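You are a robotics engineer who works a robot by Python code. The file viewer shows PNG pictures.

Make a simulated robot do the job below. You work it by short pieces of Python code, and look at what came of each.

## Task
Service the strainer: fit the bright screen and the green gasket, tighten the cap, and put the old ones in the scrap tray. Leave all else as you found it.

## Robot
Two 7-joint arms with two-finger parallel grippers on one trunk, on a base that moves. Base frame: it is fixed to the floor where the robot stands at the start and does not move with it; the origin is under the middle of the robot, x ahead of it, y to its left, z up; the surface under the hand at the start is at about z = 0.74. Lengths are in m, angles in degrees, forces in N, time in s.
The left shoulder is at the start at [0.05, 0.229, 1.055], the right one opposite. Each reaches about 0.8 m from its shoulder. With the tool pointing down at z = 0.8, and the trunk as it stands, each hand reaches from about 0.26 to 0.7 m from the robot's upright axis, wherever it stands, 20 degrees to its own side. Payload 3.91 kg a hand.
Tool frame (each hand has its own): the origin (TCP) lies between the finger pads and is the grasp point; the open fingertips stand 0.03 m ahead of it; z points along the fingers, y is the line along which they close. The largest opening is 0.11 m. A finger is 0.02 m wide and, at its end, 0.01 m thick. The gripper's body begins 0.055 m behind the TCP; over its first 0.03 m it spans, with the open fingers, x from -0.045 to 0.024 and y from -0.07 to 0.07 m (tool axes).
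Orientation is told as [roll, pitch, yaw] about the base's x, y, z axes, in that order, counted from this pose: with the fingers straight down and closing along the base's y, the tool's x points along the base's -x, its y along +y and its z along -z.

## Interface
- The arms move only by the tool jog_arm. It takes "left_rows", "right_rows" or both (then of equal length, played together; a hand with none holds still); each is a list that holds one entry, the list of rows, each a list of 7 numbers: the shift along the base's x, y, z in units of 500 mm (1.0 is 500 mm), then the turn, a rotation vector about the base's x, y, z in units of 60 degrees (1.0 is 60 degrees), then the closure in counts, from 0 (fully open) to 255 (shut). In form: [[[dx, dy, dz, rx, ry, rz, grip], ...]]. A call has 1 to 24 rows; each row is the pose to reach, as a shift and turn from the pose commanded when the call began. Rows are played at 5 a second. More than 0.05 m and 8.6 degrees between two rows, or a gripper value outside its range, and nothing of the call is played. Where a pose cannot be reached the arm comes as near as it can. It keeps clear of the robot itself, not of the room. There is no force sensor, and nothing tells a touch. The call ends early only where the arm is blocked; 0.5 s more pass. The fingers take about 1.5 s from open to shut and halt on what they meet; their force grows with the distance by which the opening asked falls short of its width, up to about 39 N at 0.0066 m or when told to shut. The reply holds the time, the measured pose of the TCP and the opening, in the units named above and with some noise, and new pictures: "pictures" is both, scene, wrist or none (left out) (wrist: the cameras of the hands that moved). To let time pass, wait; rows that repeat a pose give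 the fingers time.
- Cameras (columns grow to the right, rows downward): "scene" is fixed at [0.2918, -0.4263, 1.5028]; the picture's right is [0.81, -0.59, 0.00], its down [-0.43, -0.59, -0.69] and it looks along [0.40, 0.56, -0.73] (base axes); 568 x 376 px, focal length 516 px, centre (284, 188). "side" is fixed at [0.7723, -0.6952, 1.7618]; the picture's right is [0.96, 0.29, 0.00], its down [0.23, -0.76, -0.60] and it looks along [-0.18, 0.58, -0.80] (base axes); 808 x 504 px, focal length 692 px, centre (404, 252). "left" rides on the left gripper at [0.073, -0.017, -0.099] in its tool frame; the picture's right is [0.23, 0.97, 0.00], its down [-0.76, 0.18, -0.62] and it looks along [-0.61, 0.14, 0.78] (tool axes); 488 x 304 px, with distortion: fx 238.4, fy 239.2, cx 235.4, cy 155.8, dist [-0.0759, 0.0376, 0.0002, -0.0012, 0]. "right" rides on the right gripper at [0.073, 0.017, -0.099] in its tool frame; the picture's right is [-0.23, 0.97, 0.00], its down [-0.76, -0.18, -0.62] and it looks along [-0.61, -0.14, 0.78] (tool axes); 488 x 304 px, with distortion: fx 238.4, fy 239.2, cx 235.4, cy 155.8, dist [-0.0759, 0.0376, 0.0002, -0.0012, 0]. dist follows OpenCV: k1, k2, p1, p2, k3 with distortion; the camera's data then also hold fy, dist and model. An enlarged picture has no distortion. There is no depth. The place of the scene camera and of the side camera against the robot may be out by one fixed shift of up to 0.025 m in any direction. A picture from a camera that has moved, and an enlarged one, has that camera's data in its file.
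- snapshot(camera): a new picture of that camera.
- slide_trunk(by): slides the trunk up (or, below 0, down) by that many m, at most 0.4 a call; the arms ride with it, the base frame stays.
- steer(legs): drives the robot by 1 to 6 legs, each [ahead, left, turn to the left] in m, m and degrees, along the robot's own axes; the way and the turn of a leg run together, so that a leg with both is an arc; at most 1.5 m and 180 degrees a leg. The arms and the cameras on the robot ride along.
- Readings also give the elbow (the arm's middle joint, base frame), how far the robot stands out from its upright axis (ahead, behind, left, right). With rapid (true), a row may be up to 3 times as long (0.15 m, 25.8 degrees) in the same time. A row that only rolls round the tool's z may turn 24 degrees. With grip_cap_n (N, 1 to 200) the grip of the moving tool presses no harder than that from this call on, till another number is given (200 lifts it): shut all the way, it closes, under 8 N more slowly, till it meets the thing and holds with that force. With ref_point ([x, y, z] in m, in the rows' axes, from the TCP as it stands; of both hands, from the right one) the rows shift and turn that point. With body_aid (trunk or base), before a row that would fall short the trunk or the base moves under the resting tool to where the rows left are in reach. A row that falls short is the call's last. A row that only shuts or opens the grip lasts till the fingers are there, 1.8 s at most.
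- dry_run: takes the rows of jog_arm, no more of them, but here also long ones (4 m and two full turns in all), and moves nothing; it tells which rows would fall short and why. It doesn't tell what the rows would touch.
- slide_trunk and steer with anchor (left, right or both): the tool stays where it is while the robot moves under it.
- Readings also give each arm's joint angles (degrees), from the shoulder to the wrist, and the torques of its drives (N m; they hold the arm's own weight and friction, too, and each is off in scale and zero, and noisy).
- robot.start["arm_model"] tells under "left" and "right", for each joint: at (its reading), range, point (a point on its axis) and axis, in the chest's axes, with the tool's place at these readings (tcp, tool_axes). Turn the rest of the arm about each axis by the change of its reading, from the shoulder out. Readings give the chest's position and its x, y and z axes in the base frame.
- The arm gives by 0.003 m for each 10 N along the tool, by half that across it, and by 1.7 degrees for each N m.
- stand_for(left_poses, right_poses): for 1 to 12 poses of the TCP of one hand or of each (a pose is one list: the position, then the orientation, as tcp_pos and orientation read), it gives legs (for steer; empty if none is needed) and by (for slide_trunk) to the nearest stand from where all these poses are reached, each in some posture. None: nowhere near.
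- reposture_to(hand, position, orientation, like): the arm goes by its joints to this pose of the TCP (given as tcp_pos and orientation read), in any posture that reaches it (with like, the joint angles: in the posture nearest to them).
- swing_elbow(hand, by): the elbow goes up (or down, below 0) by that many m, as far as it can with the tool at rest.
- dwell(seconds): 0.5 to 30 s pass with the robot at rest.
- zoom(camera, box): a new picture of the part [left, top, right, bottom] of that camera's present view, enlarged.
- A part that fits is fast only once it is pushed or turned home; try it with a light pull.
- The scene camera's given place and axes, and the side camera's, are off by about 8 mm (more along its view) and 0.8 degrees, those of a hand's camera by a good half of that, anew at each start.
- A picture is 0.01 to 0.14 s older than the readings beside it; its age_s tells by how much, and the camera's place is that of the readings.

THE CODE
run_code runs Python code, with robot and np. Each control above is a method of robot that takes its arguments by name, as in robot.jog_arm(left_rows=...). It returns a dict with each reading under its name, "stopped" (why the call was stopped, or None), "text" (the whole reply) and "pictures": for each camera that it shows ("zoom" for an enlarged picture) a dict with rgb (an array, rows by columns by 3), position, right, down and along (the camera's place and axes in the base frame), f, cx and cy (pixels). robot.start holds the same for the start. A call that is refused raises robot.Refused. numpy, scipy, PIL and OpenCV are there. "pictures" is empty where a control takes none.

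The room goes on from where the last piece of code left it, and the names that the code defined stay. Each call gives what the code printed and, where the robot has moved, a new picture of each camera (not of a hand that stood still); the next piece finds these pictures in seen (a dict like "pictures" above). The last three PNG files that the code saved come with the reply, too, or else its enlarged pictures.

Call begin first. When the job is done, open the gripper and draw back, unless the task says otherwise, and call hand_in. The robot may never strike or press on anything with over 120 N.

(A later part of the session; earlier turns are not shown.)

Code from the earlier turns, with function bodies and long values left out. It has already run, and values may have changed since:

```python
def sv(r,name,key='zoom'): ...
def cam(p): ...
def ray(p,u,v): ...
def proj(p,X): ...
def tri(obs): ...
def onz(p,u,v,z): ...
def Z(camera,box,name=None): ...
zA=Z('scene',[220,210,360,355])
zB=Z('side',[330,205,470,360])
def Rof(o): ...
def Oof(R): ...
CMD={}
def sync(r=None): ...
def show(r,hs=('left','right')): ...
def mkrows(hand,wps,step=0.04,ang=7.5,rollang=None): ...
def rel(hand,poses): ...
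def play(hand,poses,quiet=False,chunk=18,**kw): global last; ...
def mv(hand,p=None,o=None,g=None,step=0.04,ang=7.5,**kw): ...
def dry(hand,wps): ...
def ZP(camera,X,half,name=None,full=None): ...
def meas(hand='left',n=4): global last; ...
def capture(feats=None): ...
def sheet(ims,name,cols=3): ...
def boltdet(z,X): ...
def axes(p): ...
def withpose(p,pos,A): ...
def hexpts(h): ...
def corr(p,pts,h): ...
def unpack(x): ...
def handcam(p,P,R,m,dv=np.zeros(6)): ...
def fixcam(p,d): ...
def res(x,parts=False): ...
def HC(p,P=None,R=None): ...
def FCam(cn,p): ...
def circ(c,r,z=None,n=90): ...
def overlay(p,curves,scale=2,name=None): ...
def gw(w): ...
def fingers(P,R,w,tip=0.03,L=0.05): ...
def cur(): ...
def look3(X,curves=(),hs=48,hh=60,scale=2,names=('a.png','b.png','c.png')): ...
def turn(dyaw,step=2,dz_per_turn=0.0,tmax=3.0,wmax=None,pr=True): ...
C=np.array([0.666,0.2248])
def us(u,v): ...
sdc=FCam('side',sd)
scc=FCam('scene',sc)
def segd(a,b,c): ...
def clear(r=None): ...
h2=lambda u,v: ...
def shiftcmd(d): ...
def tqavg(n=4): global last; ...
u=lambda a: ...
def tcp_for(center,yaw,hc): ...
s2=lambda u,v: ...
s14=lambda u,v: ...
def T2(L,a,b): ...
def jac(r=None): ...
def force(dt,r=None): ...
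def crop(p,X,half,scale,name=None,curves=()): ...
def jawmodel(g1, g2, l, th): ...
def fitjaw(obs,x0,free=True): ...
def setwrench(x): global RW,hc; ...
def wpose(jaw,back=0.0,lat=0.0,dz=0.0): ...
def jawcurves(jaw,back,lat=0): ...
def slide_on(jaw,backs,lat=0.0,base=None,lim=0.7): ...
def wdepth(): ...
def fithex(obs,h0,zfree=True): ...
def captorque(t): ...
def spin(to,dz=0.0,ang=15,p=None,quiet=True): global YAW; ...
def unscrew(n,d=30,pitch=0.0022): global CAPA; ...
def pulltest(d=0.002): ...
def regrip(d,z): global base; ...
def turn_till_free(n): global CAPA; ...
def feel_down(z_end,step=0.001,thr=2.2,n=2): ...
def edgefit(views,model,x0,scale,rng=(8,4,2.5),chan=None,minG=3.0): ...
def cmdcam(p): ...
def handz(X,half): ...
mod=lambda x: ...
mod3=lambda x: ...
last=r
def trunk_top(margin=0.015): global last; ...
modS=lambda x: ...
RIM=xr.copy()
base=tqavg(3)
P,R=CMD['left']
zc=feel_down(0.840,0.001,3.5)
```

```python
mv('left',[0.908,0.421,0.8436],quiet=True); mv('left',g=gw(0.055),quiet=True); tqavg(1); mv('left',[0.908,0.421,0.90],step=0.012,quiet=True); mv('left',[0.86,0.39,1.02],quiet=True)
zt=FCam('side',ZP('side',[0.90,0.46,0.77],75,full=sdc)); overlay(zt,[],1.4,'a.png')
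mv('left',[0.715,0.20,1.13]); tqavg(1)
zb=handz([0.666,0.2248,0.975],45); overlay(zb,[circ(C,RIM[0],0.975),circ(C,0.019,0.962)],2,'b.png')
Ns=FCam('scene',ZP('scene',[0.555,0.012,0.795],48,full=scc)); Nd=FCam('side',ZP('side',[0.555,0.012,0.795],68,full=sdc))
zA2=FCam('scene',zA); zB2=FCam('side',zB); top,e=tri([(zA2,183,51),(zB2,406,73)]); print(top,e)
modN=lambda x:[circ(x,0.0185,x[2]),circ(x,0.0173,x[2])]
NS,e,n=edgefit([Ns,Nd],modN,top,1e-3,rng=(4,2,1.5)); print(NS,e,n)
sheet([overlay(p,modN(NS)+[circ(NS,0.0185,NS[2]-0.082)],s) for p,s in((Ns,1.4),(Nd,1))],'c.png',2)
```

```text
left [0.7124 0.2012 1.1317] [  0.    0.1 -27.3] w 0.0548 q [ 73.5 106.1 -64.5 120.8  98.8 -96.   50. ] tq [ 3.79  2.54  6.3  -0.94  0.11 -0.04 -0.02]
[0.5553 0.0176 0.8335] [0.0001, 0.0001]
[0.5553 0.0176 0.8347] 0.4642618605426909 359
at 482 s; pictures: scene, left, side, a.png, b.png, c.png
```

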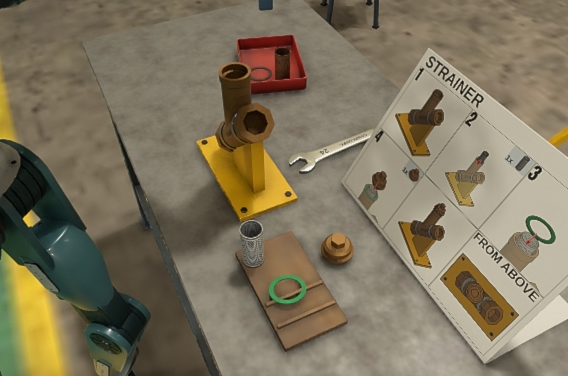

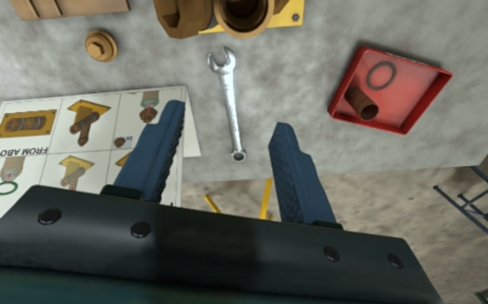

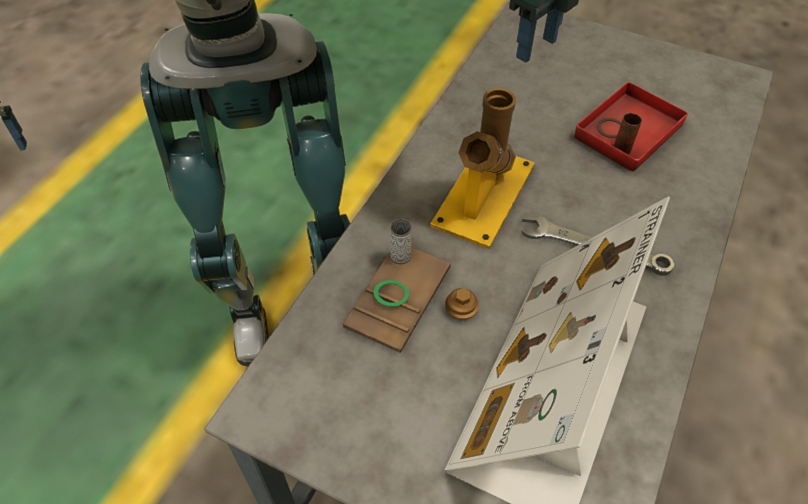

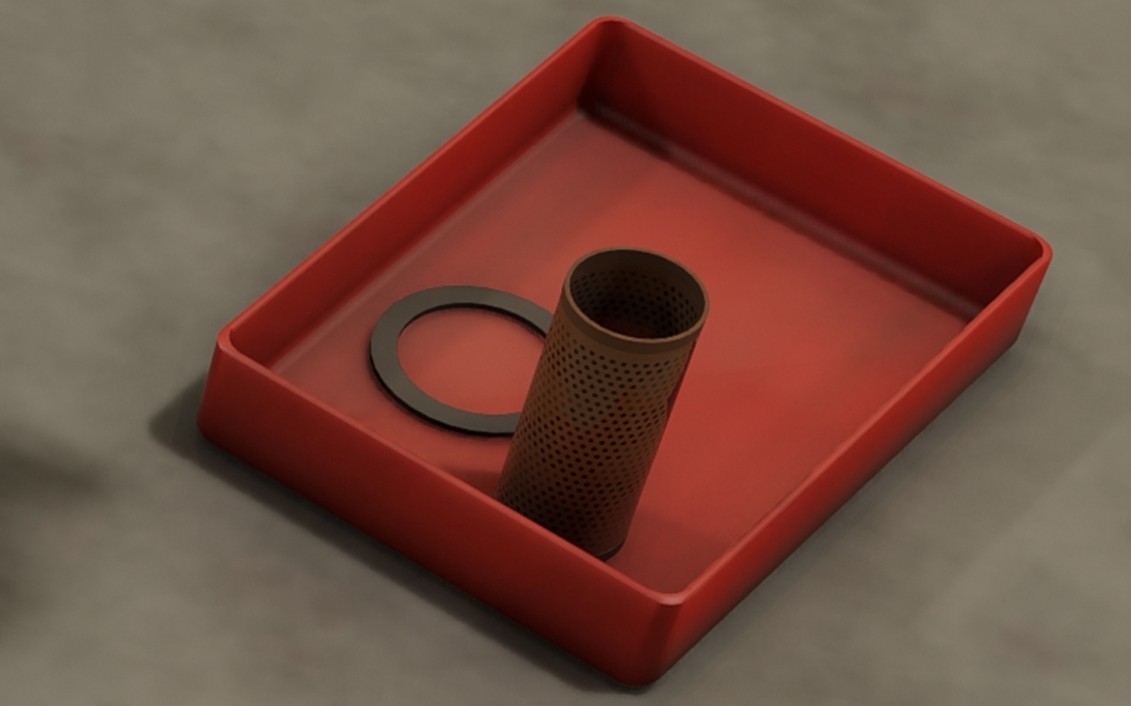

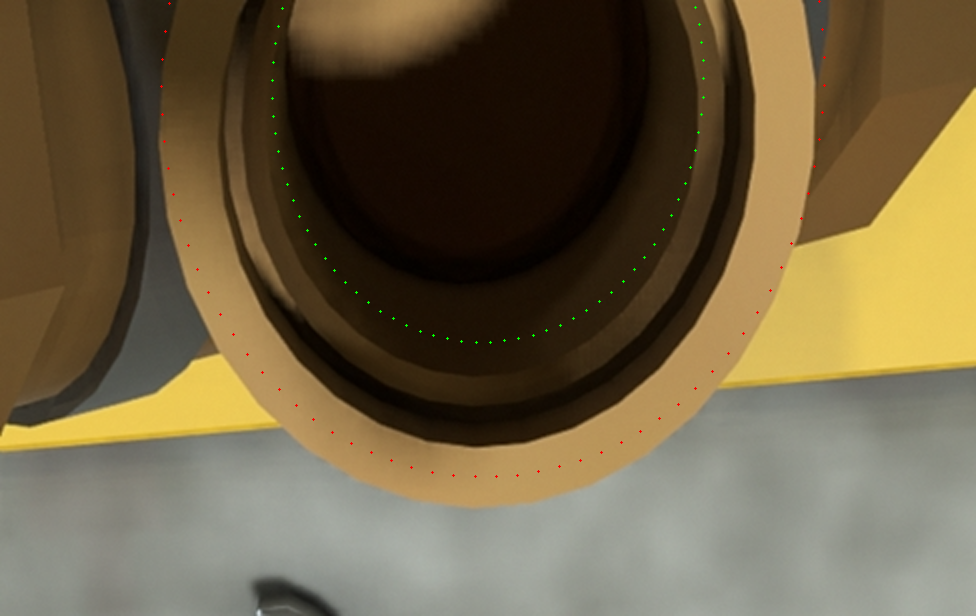

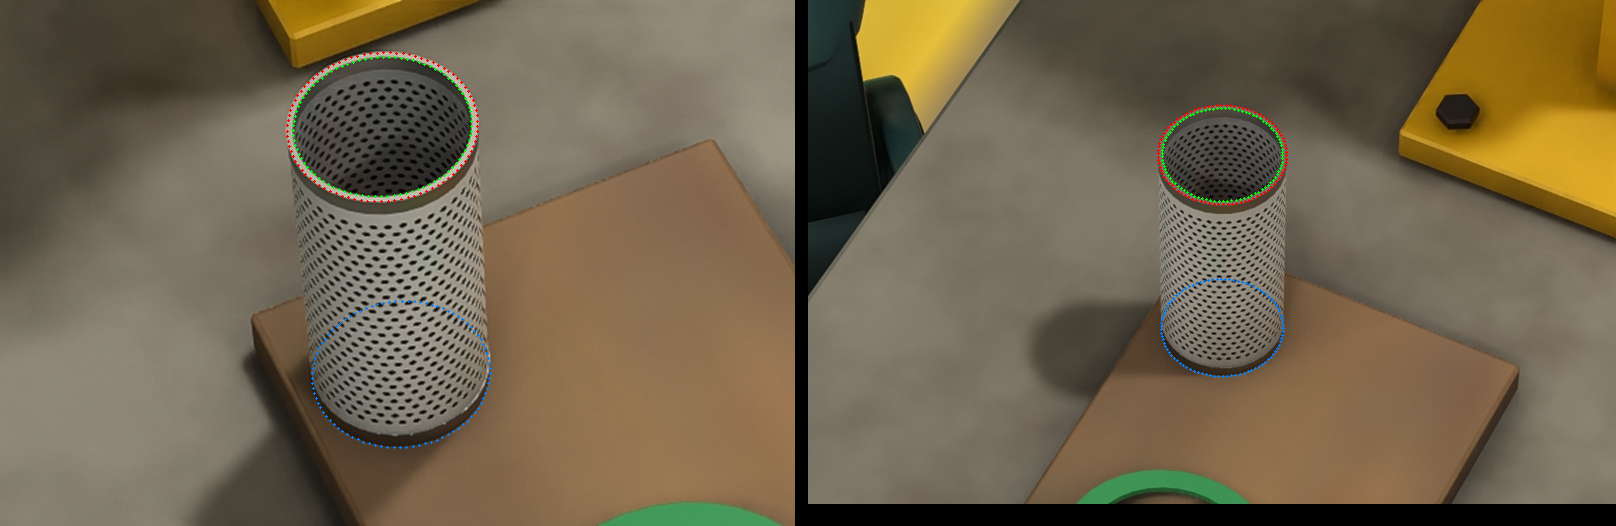

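```python
mv('left',[0.60,0.05,1.08],quiet=True); mv('left',[0.5553,0.0176,0.95],g=gw(0.054),step=0.03,quiet=True); mv('left',[0.5553,0.0176,0.88],step=0.015); tqavg(1); clear()
z=handz(NS,60)
x,e,n=edgefit([z],modN,NS,1e-3,rng=(14,6,3,2)); print(x,e,n,NS-x); overlay(z,modN(x),2,'a.png');
```

```text
left [0.5575 0.0171 0.8792] [  0.1   0.1 -27.3] w 0.0548 q [ 52.8  57.5 -82.9 113.9  61.8 -76.   92.4] tq [11.64  3.38  5.61  4.42  0.01 -0.07  0.05]
shoulder [0.3946 0.2835 1.2593] elbow [0.6847 0.2766 1.1507] d upper 0.16 d fore 0.13
[0.5524 0.0202 0.8409] 0.7276987282026184 62 [ 0.0029 -0.0026 -0.0062]
at 487 s; pictures: scene, left, side, a.png
```

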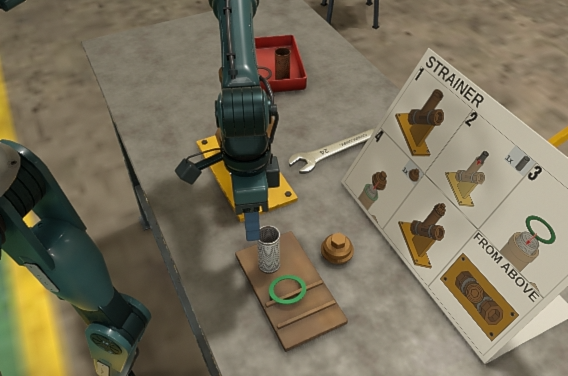

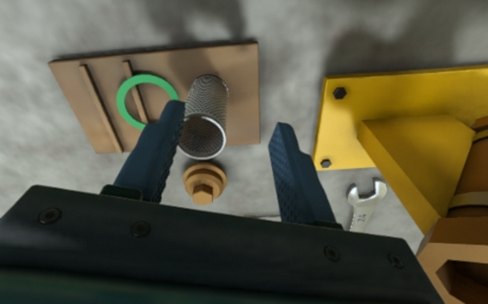

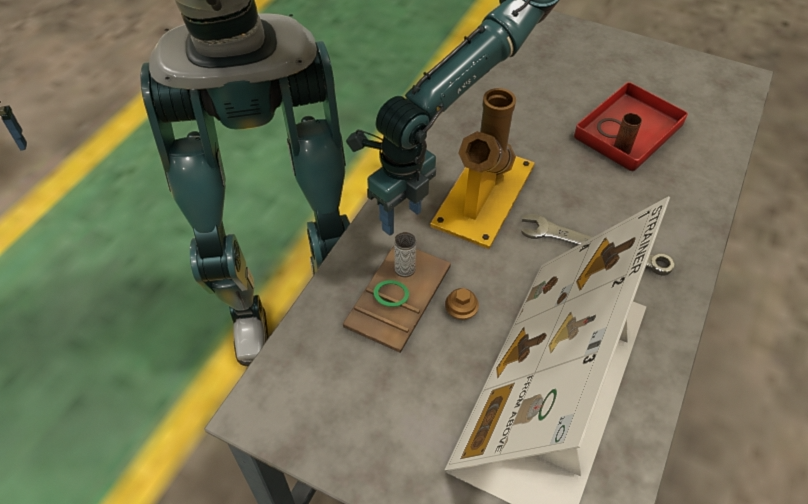

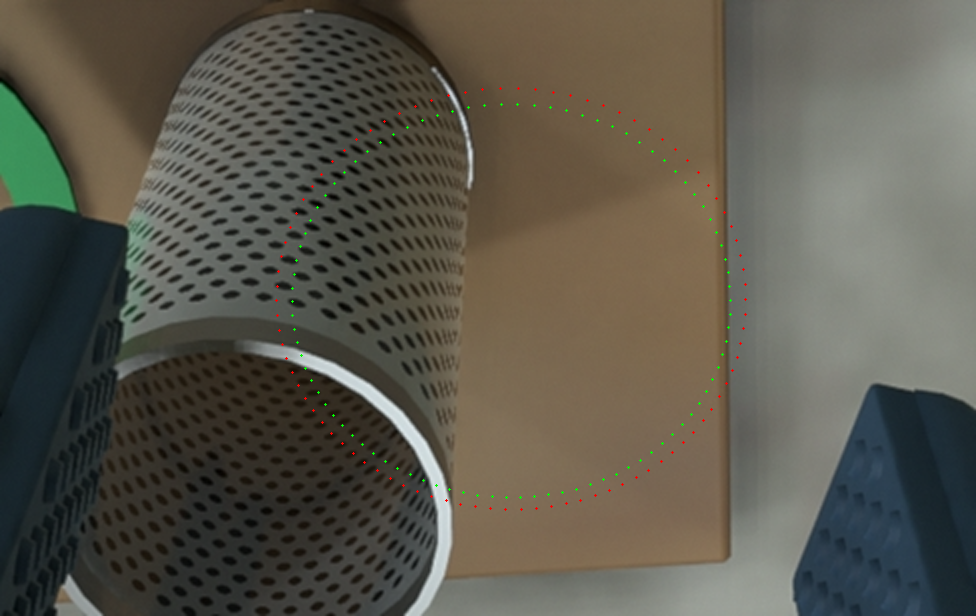

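```python
g0=onz(z,*s2(250,550),0.8347); print(g0)
def locate_screen(g):
    Ns=FCam('scene',ZP('scene',[g[0],g[1],0.795],48,full=scc)); Nd=FCam('side',ZP('side',[g[0],g[1],0.795],68,full=sdc))
    x,e,n=edgefit([Ns,Nd],modN,g,1e-3,rng=(8,4,2,1.5)); print(x,e,n)
    sheet([overlay(p,modN(x)+[circ(x,0.0185,x[2]-0.082)],s) for p,s in((Ns,1.4),(Nd,1))],'c.png',2); return x
NS=locate_screen(g0); tqavg(4); NS2=locate_screen(NS)
```

```text
[ 0.5728 -0.0095  0.8347]
[ 0.5711 -0.0074  0.8347] 0.34490931206366654 311
[ 0.5711 -0.0074  0.8347] 0.28815292048692626 310
at 489 s; pictures: scene, side, c.png
```

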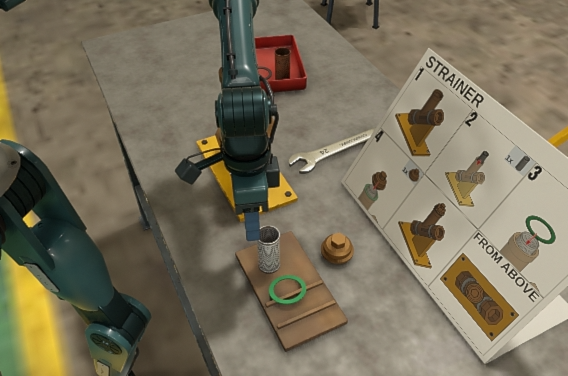

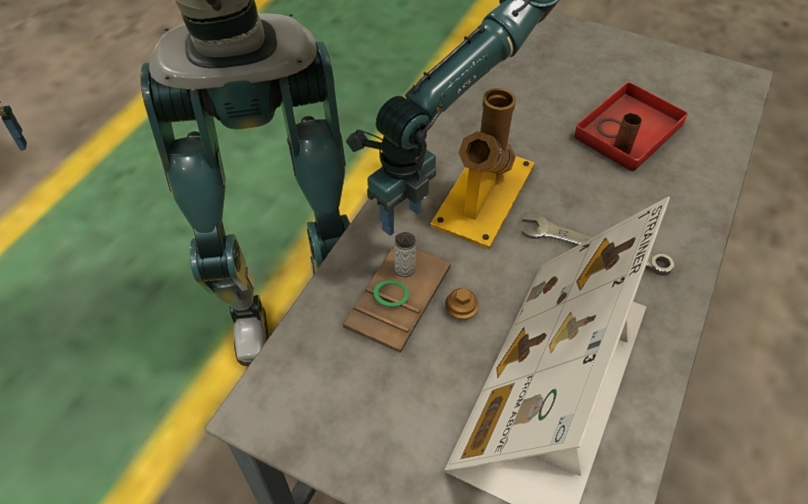

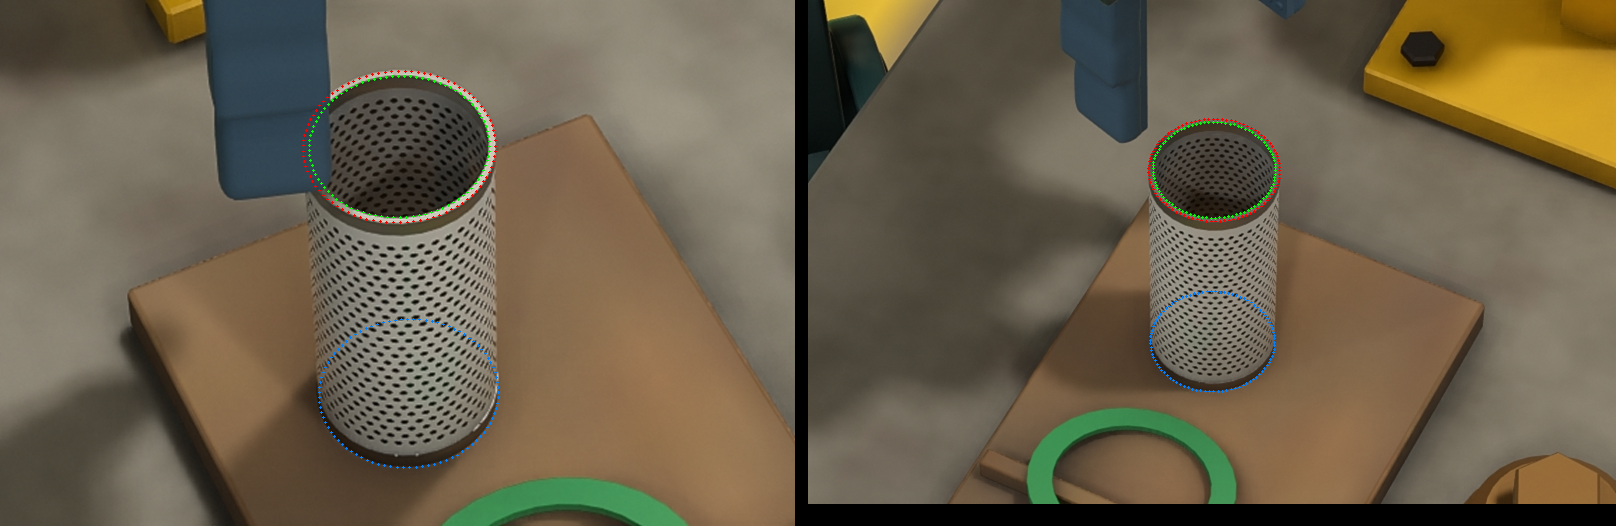

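```python
mv('left',[NS[0]-0.001,NS[1],0.88],step=0.008); tqavg(1); clear()
NS=locate_screen(NS)
z=handz(NS,60)
x,e,n=edgefit([z],modN,NS,1e-3,rng=(14,8,5,3,2)); print(x,e,n,NS-x); overlay(z,modN(x),2,'a.png');
```

```text
left [ 0.571  -0.0065  0.8802] [  0.1   0.2 -27.3] w 0.0548 q [ 54.4  54.7 -81.5 108.   64.1 -76.7  88.6] tq [13.04  2.58  5.68  3.93  0.1  -0.02 -0.02]
shoulder [0.3946 0.2835 1.2593] elbow [0.6824 0.2588 1.1458] d upper 0.151 d fore 0.131
[ 0.5711 -0.0071  0.8344] 0.3303242625107856 221
[ 0.5714 -0.0095  0.8295] 0.5053447010873569 110 [-0.0003  0.0024  0.0049]
at 491 s; pictures: scene, left, side, c.png, a.png
```

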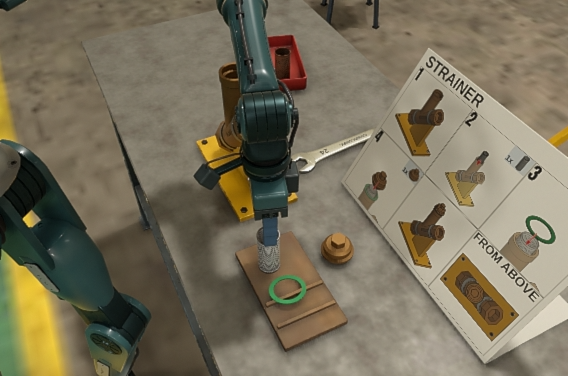

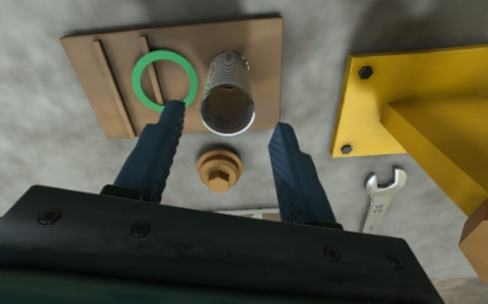

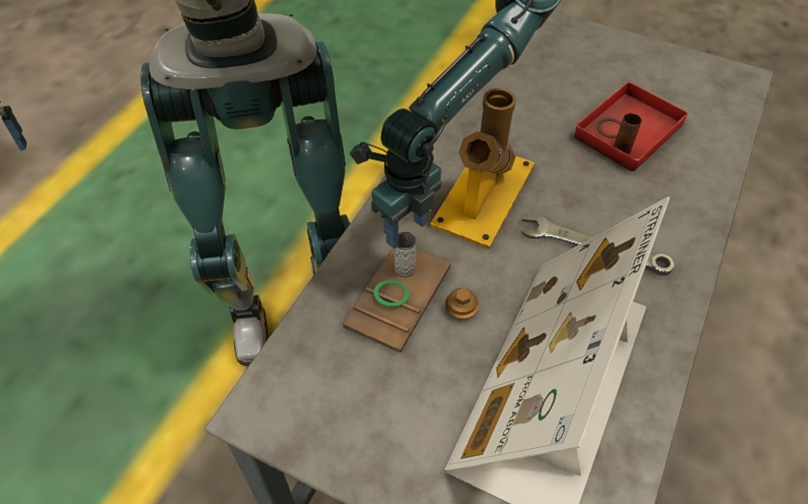

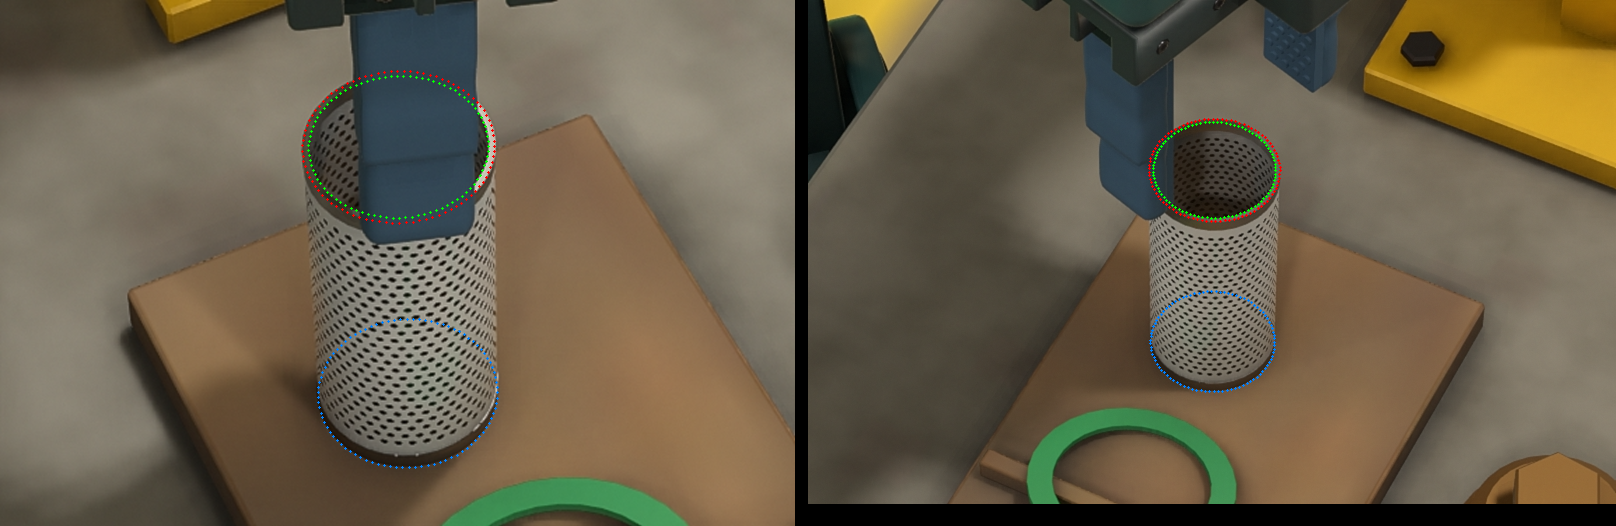

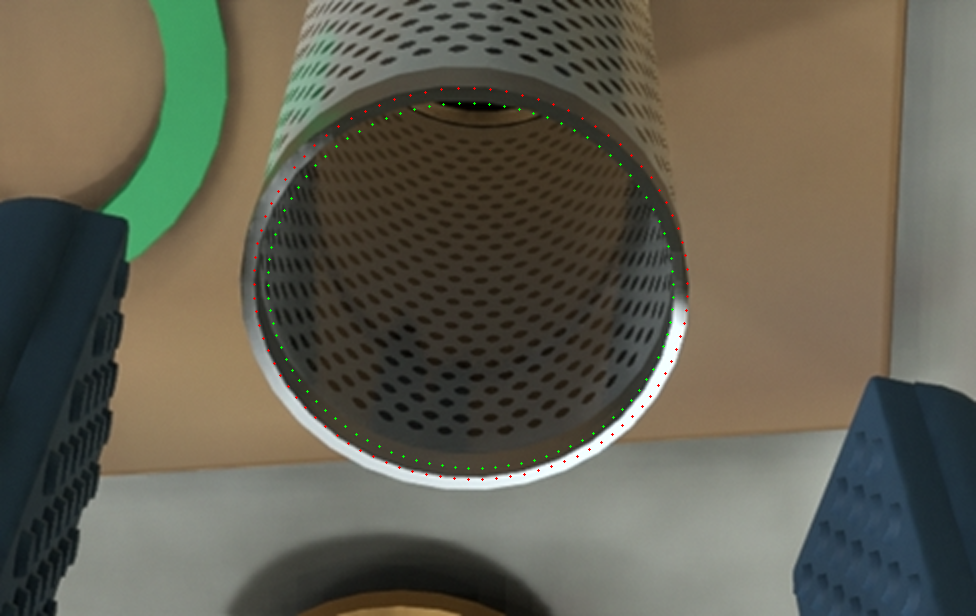

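```python
g0=onz(z,*s2(465,285),0.8347); modN2=lambda x:[circ(x,0.0185,0.8347),circ(x,0.0173,0.8347)]
x,e,n=edgefit([z],modN2,g0[:2],1e-3,rng=(3,2,1.5)); print(x,e,n,NS[:2]-x)
mv('left',[*x,0.868],quiet=True); mv('left',[*x,0.853],step=0.005); tqavg(1); clear()
z=handz([*x,0.83],70); x2,e,n=edgefit([z],modN2,x,1e-3,rng=(6,3,2,1.5)); print(x2,e,n); overlay(z,modN2(x2),2,'a.png');
```

```text
[ 0.5677 -0.0088] 0.5127952059808624 89 [0.0034 0.0017]
left [ 0.5677 -0.0082  0.8527] [ -0.1   0.2 -27.5] w 0.0548 q [ 53.   52.5 -84.2 104.5  61.9 -73.1  88.8] tq [13.06  2.99  5.58  4.1   0.1  -0.03 -0.01]
shoulder [0.3955 0.285  1.2614] elbow [0.6782 0.2527 1.1384] d upper 0.142 d fore 0.121
[ 0.5684 -0.0088] 0.5042269549862194 70
at 493 s; pictures: scene, left, side, a.png
```

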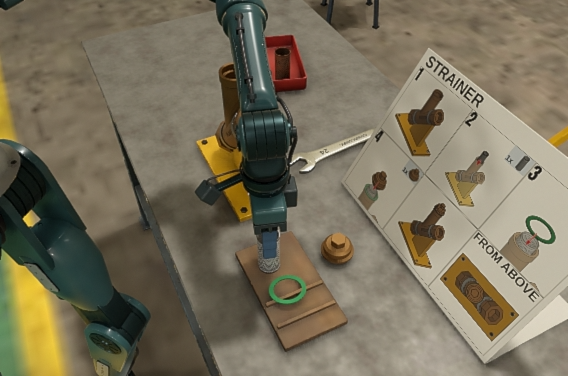

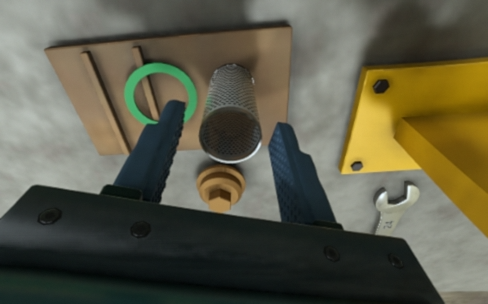

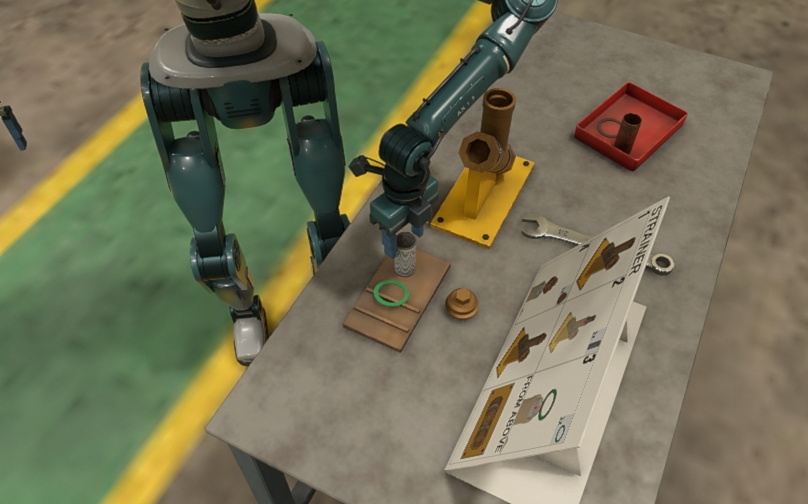

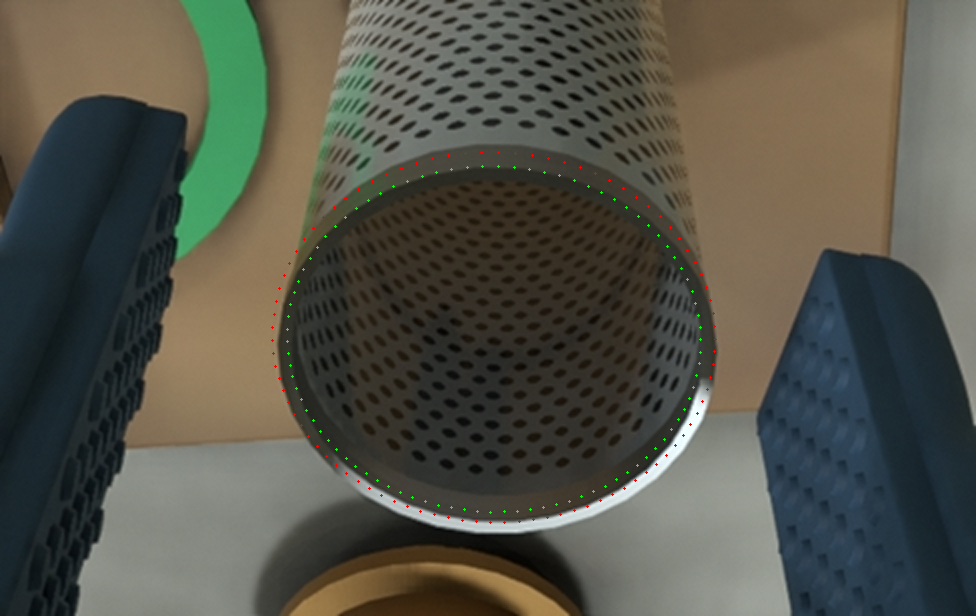

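```python
g0=onz(z,*s2(497,349),0.8347); x2,e,n=edgefit([z],modN2,g0[:2],1e-3,rng=(2,1.5)); print(g0,x2,e,n)
mv('left',[*x2,0.853],quiet=True); tqavg(1); mv('left',g=255,grip_cap_n=16); tqavg(2); show(last,['left'])
mv('left',[*x2,0.875],step=0.005); 
L=look3([*x2,0.82],[],hs=60,hh=80)
```

```text
[ 0.5681 -0.0085  0.8347] [ 0.5681 -0.0084] 0.6232548666999356 64
left [ 0.5696 -0.0078  0.852 ] [  0.    0.2 -27.5] w 0.0371 q [ 52.9  52.7 -84.1 104.5  61.9 -73.   88.7] tq [13.34  2.75  5.84  4.08  0.08  0.    0.01]
left [ 0.5696 -0.0078  0.852 ] [ -0.1   0.2 -27.5] w 0.037 q [ 52.9  52.7 -84.1 104.5  61.9 -73.   88.7] tq [12.95  2.96  5.91  3.83  0.04  0.04  0.01]
left [ 0.569  -0.0093  0.8738] [  0.    0.2 -27.5] w 0.037 q [ 54.5  54.  -82.8 107.1  63.5 -75.6  89. ] tq [13.53  2.41  5.86  3.98  0.13 -0.05 -0.04]
at 498 s; pictures: scene, left, side, a.png, b.png, c.png
```

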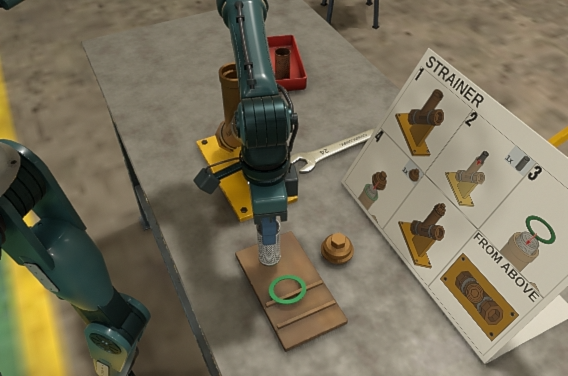

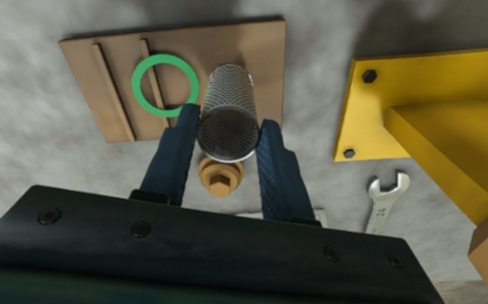

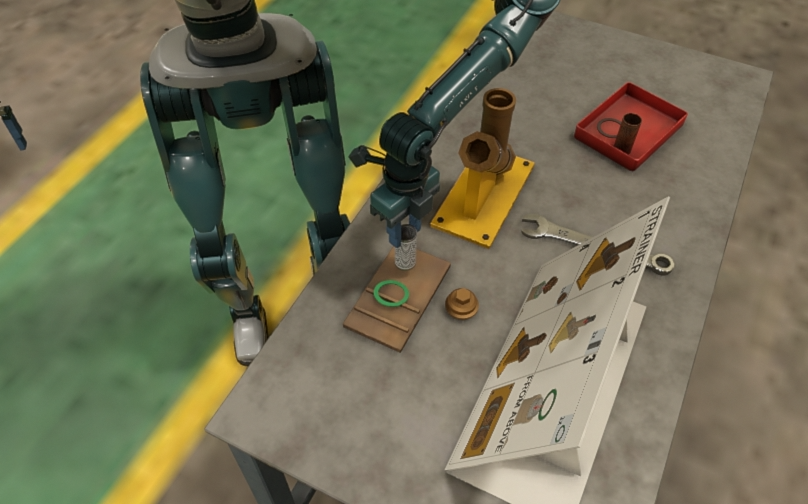

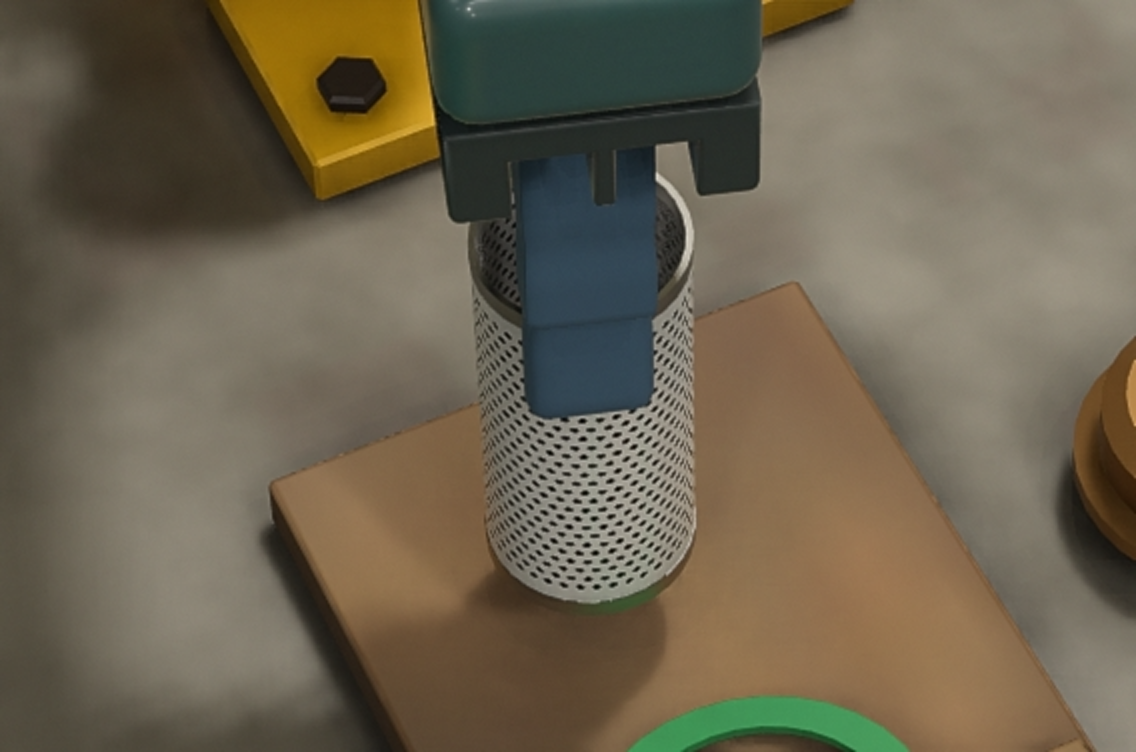

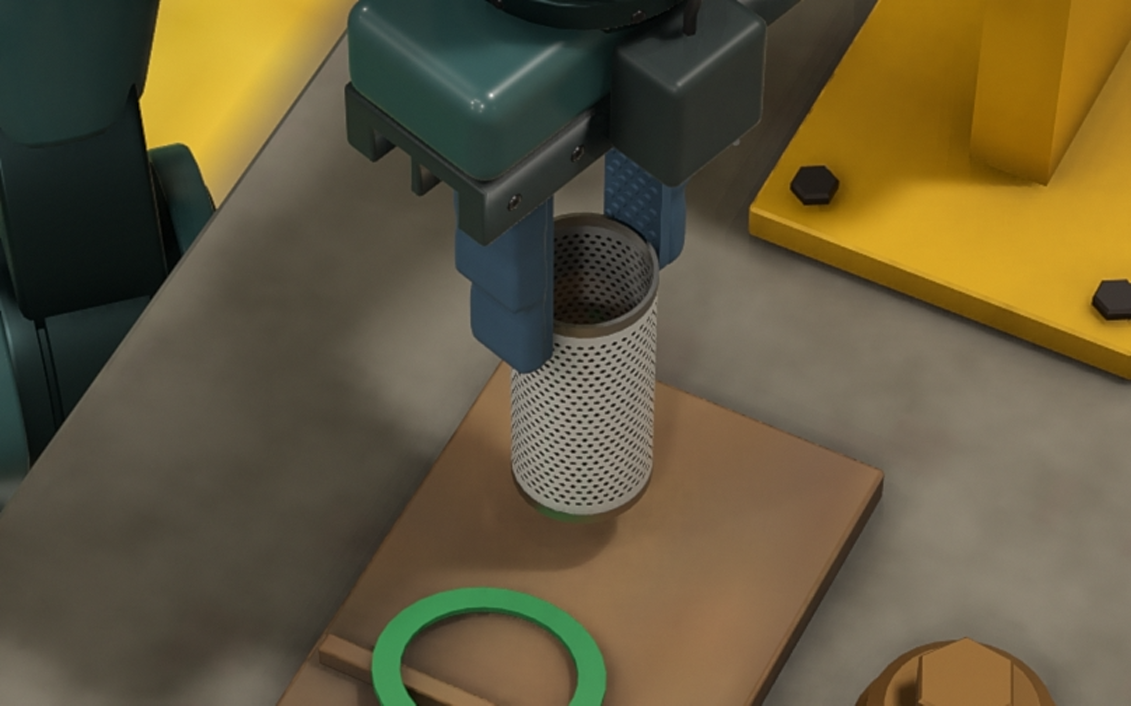

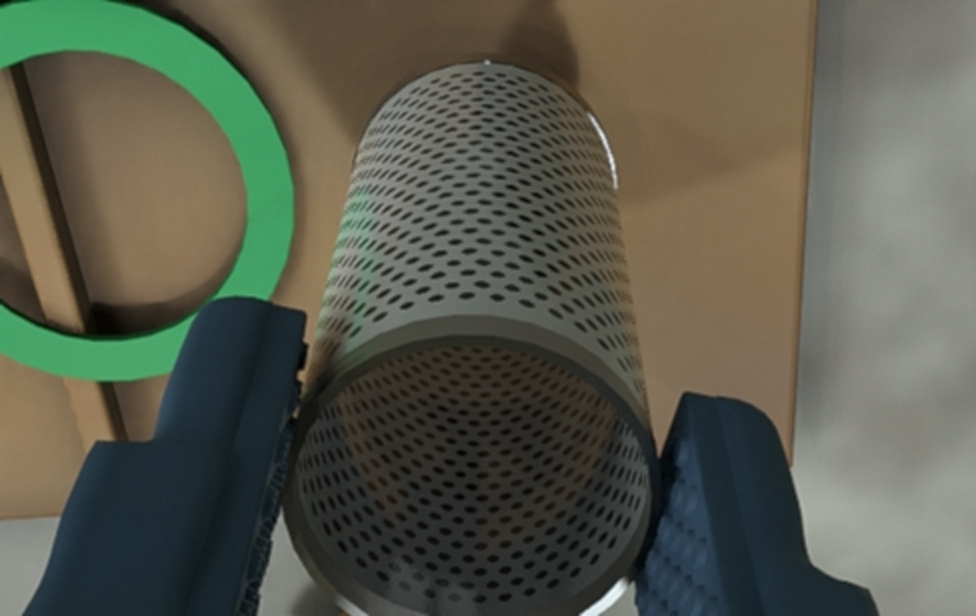

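```python
mv('left',[0.568,-0.008,1.0],step=0.025,quiet=True); mv('left',[0.59,0.04,1.11],step=0.025,quiet=True); mv('left',[*C,1.11],step=0.025,quiet=True); mv('left',[*C,1.088],step=0.008); tqavg(2)
def arc(c,r,z,p,a=80,n=40):
    d=p['position']-np.array([c[0],c[1],z]); a0=np.arctan2(d[1],d[0]); t=a0+np.radians(np.linspace(-a,a,n)); return np.stack([c[0]+r*np.cos(t),c[1]+r*np.sin(t),z+0*t],1)
P,R=CMD['left']; zb_=P[2]-0.1005
L=look3([0.666,0.2248,1.0],[circ(C,0.0185,zb_),circ(C,0.0185,zb_+0.082),circ(C,RIM[0],0.975)],hs=48,hh=80)
```

```text
left [0.6657 0.2243 1.0866] [  0.    0.  -27.4] w 0.037 q [ 74.  114.3 -75.7 133.2  94.4 -85.4  53.3] tq [ 0.24  2.75  5.33 -0.44  0.01  0.12 -0.05]
at 505 s; pictures: scene, left, side, a.png, b.png, c.png
```

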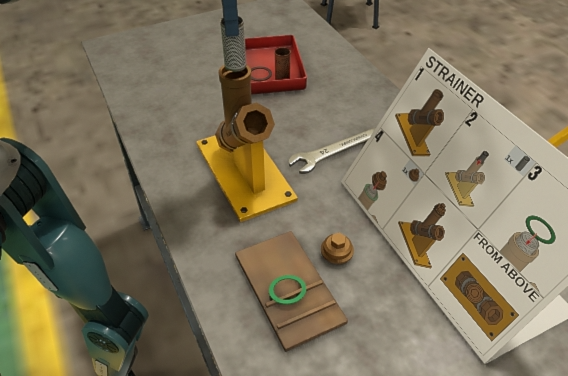

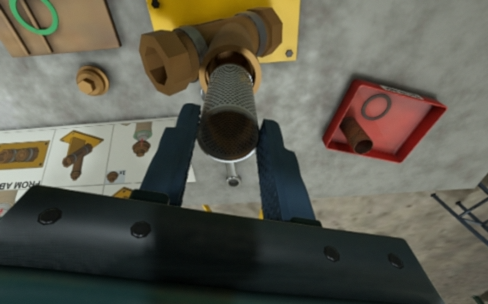

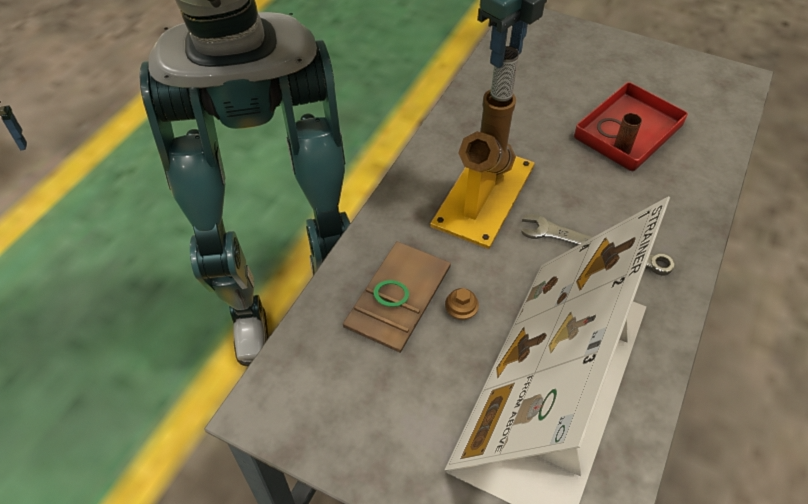

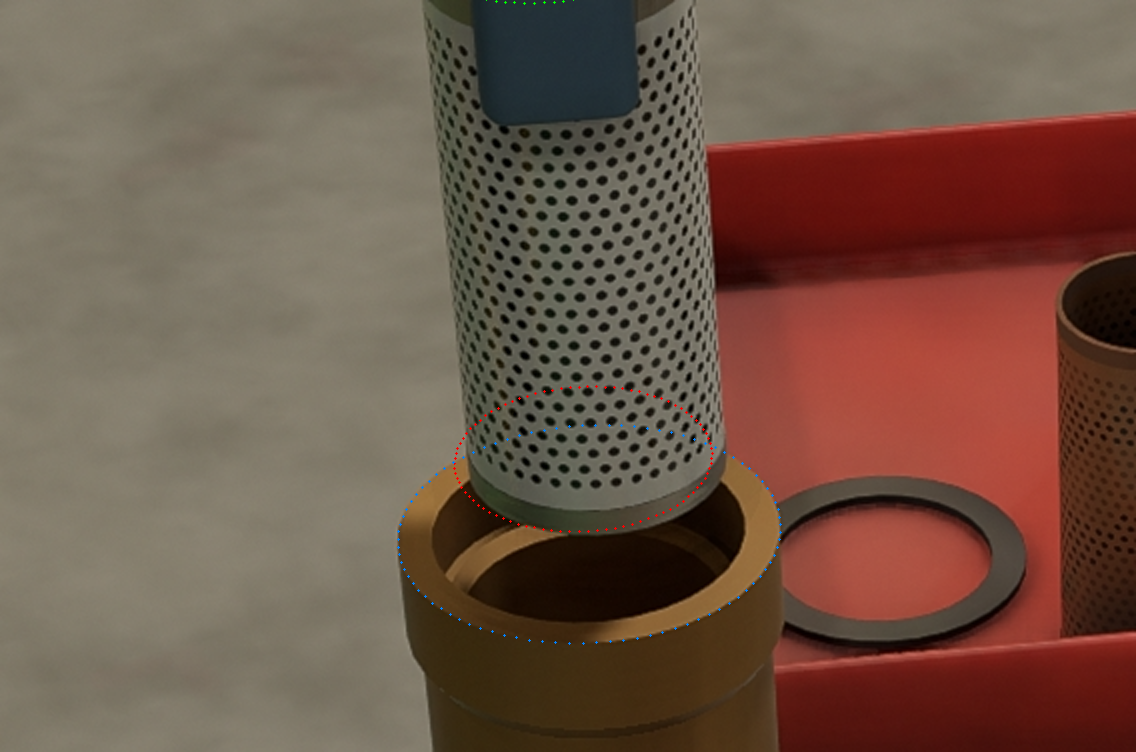

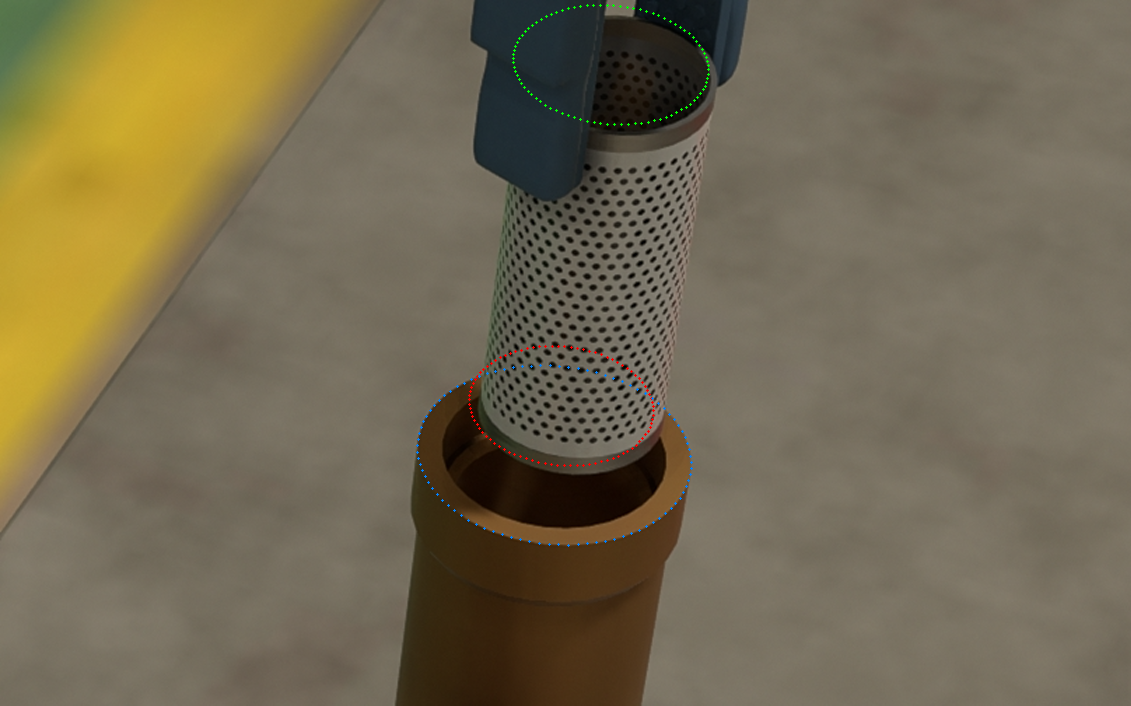

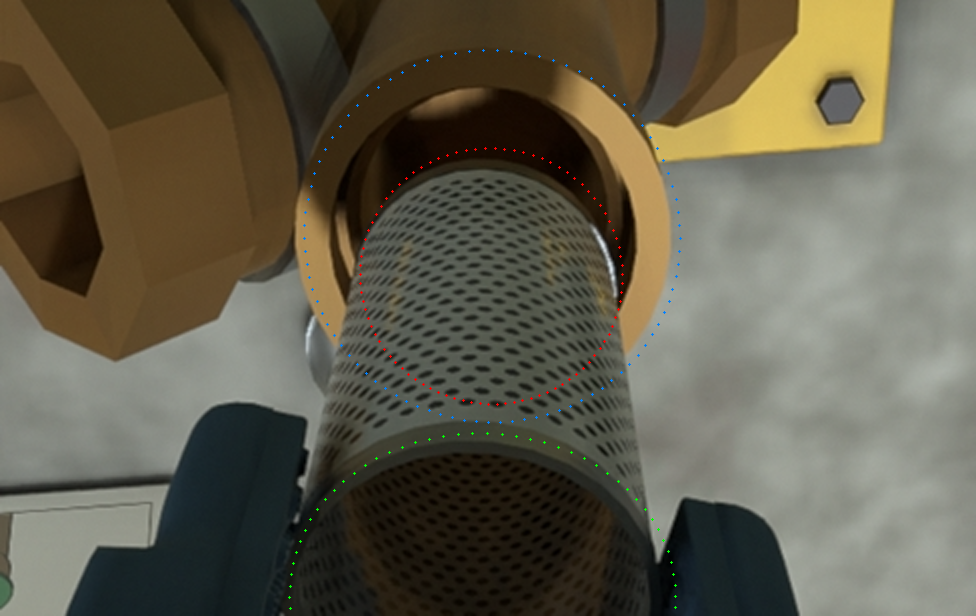

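```python
def fitbottom(L,g,r=0.0185,rng=(3,2,1.5)):
    xs=[]
    # each view uses the arc that faces it
    x=np.array(g,float)
    ims=[L['scene'],L['side']]
    for it in range(2):
        sols=[]
        for p in ims:
            s,e,n=edgefit([p],lambda y:[arc([y[0],y[1]],r,x[2],p)],x[:2],1e-3,rng=rng); sols.append((p,*proj(p,[s[0],s[1],x[2]])[0]))
        x,e=tri(sols)
    return x,e
xb,e=fitbottom(L,[0.668,0.2247,zb_-0.001]); print(xb,e)
off=np.array([0.666-xb[0],0.2248-xb[1],0]); SB=P[2]-xb[2]; print(off,SB)
mv('left',P+off+[0,0,-0.006],step=0.002); tqavg(2); P,R=CMD['left']
L=look3([0.666,0.2248,1.0],[circ(C,0.0185,P[2]-SB),circ(C,0.0185,P[2]-SB+0.082),circ(C,RIM[0],0.975)],hs=48,hh=80)
print(fitbottom(L,[0.666,0.2248,P[2]-SB]))
```

```text
[0.6682 0.2246 0.986 ] [0.0, 0.0]
[-0.0022  0.0002  0.    ] 0.10195537656906939
left [0.6659 0.2248 1.0802] [  0.    0.  -27.4] w 0.037 q [ 73.4 114.3 -76.7 133.5  93.5 -84.1  53.6] tq [0.91 2.26 5.31 0.4  0.01 0.02 0.04]
(array([0.6669, 0.2243, 0.9796]), [0.0, 0.0])
at 507 s; pictures: scene, left, side, a.png, b.png, c.png
```

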